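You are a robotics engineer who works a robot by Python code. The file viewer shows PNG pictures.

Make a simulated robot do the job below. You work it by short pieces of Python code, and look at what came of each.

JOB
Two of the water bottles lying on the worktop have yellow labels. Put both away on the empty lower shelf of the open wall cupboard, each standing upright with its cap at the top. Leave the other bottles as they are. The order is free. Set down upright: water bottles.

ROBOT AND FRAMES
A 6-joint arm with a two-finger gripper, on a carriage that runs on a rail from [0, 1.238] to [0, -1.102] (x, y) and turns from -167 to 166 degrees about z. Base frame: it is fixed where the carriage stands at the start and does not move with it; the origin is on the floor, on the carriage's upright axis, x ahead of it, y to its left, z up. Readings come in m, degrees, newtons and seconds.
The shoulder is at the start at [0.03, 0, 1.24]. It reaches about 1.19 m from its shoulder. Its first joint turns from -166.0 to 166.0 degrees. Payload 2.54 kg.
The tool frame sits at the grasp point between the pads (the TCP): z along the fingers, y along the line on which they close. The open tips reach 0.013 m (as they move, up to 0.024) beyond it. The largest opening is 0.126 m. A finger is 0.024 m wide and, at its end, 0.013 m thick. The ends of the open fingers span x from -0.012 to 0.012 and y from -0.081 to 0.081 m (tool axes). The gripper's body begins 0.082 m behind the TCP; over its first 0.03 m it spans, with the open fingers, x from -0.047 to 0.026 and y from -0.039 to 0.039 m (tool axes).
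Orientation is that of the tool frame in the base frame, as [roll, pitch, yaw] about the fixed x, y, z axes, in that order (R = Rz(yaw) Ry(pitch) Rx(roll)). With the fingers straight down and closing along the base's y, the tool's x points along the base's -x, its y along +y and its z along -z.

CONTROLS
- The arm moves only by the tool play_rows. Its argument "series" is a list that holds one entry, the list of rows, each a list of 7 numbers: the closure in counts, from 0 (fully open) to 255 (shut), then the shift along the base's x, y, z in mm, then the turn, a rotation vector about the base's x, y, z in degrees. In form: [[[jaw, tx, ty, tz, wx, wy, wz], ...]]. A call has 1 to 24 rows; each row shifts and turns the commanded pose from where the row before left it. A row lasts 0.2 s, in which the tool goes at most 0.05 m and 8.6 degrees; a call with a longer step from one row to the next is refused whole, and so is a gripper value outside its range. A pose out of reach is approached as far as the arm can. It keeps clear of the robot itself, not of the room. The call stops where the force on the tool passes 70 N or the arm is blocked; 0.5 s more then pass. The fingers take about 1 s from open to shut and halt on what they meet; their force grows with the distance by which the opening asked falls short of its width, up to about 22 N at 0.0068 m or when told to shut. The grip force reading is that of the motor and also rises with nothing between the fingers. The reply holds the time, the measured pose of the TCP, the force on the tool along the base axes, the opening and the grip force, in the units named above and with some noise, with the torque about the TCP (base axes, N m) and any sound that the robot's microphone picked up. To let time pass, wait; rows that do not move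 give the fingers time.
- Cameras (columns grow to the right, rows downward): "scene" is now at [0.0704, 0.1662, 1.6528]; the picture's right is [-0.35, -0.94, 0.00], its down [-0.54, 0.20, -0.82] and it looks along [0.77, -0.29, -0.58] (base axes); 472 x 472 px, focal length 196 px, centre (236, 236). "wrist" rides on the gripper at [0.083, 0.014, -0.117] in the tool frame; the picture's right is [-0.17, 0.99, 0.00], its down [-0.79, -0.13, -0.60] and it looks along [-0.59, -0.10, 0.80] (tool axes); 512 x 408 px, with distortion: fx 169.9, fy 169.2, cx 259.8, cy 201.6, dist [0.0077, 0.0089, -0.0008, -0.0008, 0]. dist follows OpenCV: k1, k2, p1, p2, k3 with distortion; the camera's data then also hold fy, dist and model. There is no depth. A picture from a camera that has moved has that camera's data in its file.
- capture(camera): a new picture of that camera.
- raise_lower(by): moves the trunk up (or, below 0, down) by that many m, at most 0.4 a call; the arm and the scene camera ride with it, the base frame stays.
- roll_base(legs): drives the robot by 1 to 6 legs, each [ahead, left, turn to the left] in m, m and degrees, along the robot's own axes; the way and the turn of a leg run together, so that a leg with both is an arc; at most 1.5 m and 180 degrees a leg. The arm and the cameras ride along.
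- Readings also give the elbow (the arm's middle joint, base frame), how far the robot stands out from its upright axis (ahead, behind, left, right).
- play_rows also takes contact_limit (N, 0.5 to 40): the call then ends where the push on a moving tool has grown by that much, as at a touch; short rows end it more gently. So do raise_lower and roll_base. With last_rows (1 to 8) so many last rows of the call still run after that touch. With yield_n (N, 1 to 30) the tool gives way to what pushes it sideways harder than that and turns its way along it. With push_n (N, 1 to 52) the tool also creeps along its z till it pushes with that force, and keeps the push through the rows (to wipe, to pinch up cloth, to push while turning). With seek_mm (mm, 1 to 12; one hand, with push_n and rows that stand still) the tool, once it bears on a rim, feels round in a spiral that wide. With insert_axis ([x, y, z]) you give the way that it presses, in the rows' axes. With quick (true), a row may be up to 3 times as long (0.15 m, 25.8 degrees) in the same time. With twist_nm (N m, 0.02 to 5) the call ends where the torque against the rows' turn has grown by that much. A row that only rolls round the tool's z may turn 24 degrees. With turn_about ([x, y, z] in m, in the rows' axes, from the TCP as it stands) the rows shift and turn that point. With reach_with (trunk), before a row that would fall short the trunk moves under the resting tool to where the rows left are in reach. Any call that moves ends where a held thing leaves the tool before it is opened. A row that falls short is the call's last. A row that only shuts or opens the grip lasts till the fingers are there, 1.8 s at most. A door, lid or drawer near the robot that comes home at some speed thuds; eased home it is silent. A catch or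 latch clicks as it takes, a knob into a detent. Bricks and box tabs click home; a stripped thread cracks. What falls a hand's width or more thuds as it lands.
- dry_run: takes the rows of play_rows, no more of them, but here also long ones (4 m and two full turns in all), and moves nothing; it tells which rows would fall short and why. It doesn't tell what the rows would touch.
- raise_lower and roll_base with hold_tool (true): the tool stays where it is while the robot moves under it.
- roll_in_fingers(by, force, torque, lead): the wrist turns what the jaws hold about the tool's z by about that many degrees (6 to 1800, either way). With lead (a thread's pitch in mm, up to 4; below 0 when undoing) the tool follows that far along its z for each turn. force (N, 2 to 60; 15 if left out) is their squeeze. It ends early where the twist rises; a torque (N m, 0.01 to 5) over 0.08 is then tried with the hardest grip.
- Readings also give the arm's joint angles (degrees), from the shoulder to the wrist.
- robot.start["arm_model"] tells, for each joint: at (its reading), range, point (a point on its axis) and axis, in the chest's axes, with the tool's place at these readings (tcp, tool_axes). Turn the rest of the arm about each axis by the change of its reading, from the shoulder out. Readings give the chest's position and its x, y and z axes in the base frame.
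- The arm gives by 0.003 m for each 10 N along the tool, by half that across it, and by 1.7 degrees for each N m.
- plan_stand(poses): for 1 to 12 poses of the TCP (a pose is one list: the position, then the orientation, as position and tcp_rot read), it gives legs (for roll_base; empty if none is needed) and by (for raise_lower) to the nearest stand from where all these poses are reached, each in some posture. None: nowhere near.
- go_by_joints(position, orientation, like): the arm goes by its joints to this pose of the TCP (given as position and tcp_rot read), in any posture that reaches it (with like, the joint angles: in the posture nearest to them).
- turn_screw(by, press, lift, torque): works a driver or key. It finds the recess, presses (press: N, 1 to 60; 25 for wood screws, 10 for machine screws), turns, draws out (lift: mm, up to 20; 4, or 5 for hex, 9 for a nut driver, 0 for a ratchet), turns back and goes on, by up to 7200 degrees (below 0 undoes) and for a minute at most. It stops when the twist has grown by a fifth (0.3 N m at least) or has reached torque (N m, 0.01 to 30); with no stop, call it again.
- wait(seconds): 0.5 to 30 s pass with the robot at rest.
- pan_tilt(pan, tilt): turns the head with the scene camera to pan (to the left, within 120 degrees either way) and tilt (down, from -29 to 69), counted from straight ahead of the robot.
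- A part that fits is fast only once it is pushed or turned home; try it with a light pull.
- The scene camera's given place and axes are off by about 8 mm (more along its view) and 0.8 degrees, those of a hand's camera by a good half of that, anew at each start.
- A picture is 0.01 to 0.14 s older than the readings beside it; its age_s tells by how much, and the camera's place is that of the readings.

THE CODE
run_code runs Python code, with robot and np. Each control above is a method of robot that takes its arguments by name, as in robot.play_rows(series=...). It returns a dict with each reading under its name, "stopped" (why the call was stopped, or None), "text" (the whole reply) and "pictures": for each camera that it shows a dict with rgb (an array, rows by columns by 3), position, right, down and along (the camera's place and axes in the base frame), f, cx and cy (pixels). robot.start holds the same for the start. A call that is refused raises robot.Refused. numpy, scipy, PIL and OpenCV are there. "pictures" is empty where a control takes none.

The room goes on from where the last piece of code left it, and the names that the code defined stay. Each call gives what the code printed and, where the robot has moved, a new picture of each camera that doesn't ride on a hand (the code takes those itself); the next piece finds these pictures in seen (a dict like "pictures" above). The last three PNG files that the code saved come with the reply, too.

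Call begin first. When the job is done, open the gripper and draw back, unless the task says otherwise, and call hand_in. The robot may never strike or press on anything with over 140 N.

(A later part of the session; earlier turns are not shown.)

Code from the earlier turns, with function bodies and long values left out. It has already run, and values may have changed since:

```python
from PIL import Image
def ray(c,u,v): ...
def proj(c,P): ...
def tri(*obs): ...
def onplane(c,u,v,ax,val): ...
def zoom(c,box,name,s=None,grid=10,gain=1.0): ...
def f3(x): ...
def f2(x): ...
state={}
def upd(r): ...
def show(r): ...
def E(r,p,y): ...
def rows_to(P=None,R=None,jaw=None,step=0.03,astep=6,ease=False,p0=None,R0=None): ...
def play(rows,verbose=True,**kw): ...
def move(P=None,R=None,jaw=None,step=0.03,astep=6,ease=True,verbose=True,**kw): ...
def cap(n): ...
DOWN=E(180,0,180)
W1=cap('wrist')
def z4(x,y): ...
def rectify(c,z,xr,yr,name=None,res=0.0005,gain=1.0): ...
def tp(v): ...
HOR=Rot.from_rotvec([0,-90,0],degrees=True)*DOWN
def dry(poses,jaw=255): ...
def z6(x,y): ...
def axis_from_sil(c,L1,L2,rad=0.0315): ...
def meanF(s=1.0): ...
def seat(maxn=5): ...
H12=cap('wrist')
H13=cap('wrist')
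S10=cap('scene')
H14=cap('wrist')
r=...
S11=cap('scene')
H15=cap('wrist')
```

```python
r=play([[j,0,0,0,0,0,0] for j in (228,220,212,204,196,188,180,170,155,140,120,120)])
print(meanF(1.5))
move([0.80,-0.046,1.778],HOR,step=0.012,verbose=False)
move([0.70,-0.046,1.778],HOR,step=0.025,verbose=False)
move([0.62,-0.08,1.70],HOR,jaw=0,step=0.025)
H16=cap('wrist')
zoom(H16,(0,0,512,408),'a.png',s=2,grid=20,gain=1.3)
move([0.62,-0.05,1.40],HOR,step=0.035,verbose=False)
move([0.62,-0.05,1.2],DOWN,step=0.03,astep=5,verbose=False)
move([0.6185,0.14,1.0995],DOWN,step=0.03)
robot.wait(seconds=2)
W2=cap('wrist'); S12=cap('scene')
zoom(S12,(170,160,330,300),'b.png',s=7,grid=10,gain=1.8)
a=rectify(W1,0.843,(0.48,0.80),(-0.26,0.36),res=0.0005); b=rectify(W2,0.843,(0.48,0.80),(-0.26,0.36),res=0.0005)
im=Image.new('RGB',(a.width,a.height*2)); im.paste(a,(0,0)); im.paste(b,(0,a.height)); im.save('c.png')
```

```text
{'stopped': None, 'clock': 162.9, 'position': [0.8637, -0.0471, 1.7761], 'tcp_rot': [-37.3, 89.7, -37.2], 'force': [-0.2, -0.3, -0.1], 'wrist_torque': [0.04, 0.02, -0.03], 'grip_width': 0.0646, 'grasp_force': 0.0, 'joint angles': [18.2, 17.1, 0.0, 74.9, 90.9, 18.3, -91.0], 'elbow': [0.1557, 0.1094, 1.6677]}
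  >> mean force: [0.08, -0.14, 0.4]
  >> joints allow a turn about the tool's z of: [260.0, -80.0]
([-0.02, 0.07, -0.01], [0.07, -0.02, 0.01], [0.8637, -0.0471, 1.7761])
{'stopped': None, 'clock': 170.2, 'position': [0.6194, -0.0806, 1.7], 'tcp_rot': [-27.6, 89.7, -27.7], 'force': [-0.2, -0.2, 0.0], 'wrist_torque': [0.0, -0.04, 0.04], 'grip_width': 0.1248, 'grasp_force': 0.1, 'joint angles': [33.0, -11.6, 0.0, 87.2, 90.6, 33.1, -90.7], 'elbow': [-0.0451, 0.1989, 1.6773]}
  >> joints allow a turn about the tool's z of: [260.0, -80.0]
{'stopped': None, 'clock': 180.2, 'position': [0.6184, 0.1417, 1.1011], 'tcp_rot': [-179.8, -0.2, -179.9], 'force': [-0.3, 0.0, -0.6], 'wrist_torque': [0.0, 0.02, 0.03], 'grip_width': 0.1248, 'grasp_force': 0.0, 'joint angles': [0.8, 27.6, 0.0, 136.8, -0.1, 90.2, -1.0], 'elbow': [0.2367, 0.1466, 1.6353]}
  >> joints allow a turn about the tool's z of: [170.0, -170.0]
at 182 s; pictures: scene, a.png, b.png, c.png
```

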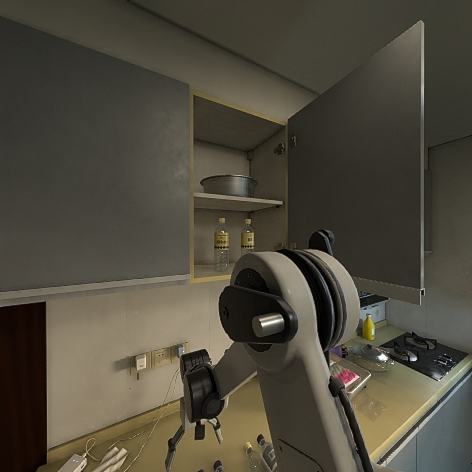

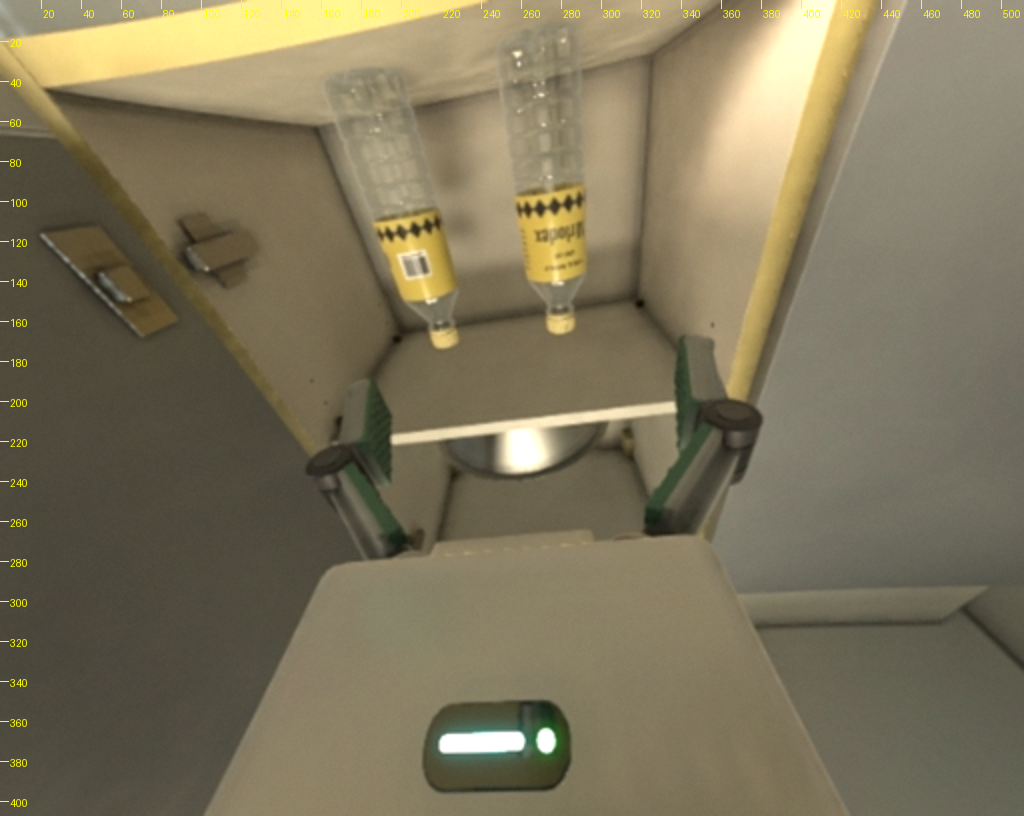

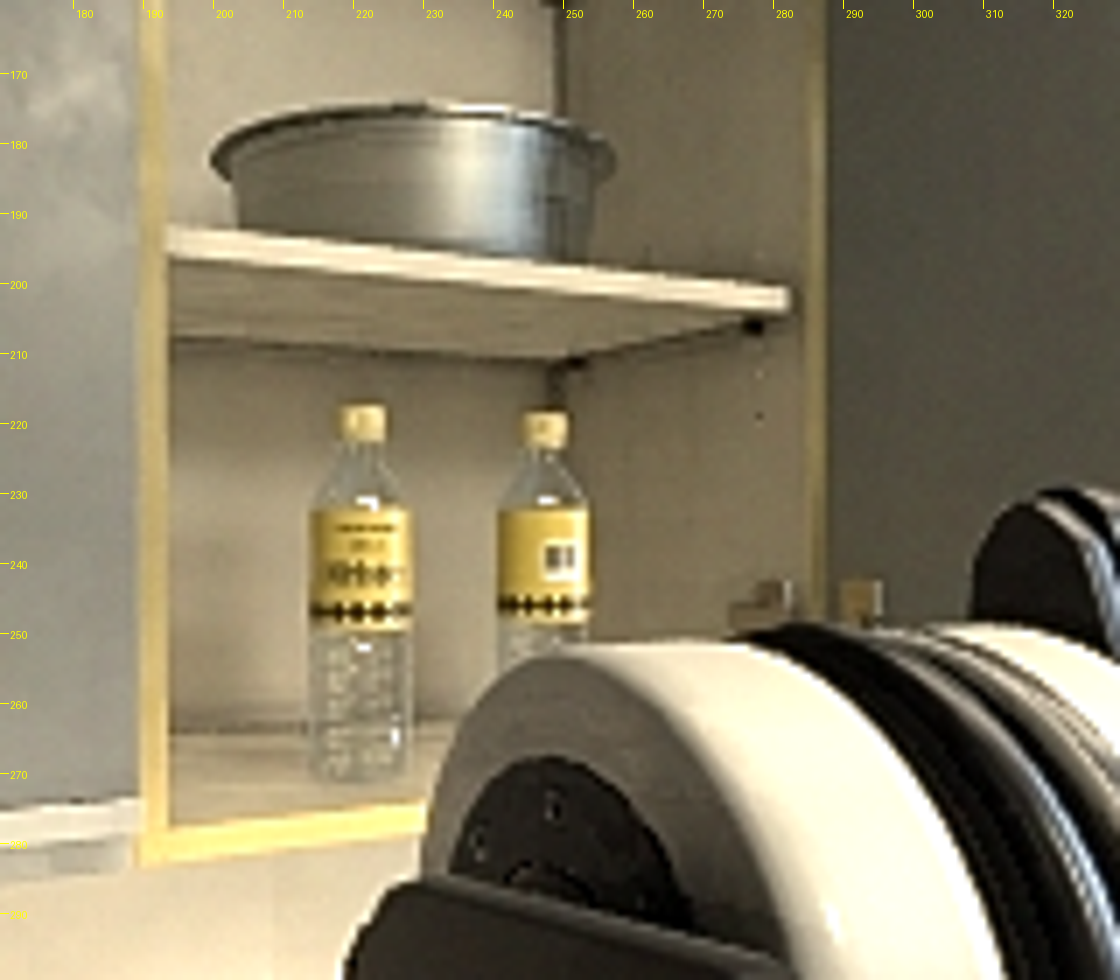

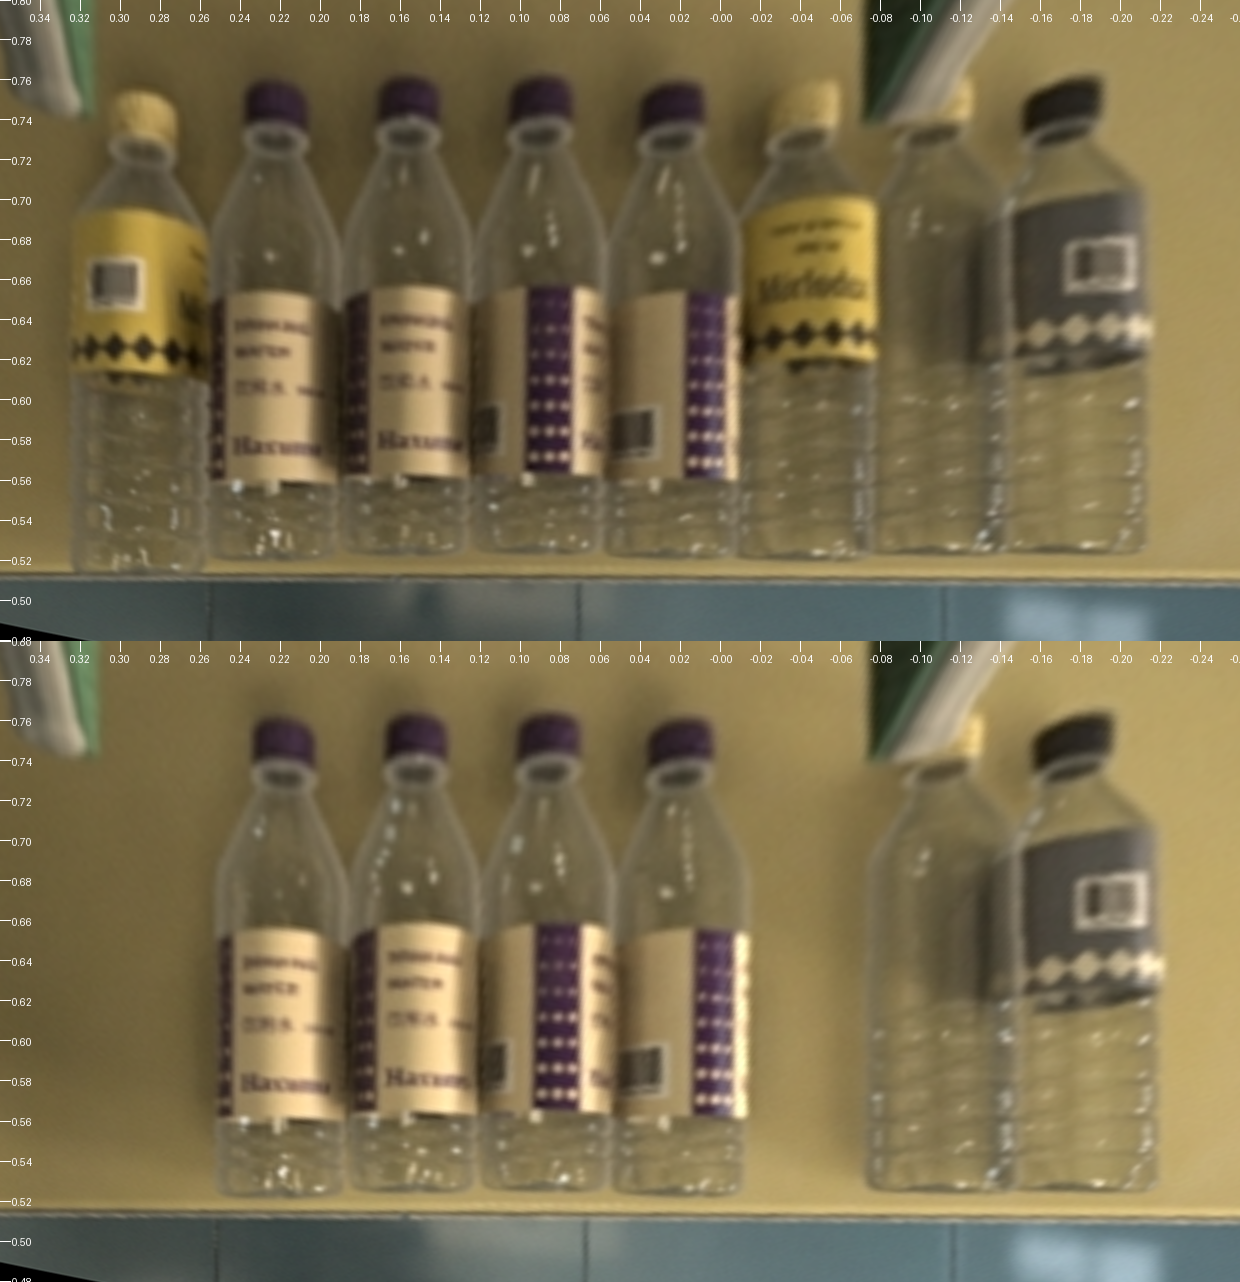

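Request:
hand_in()

```text
Handed in.
```

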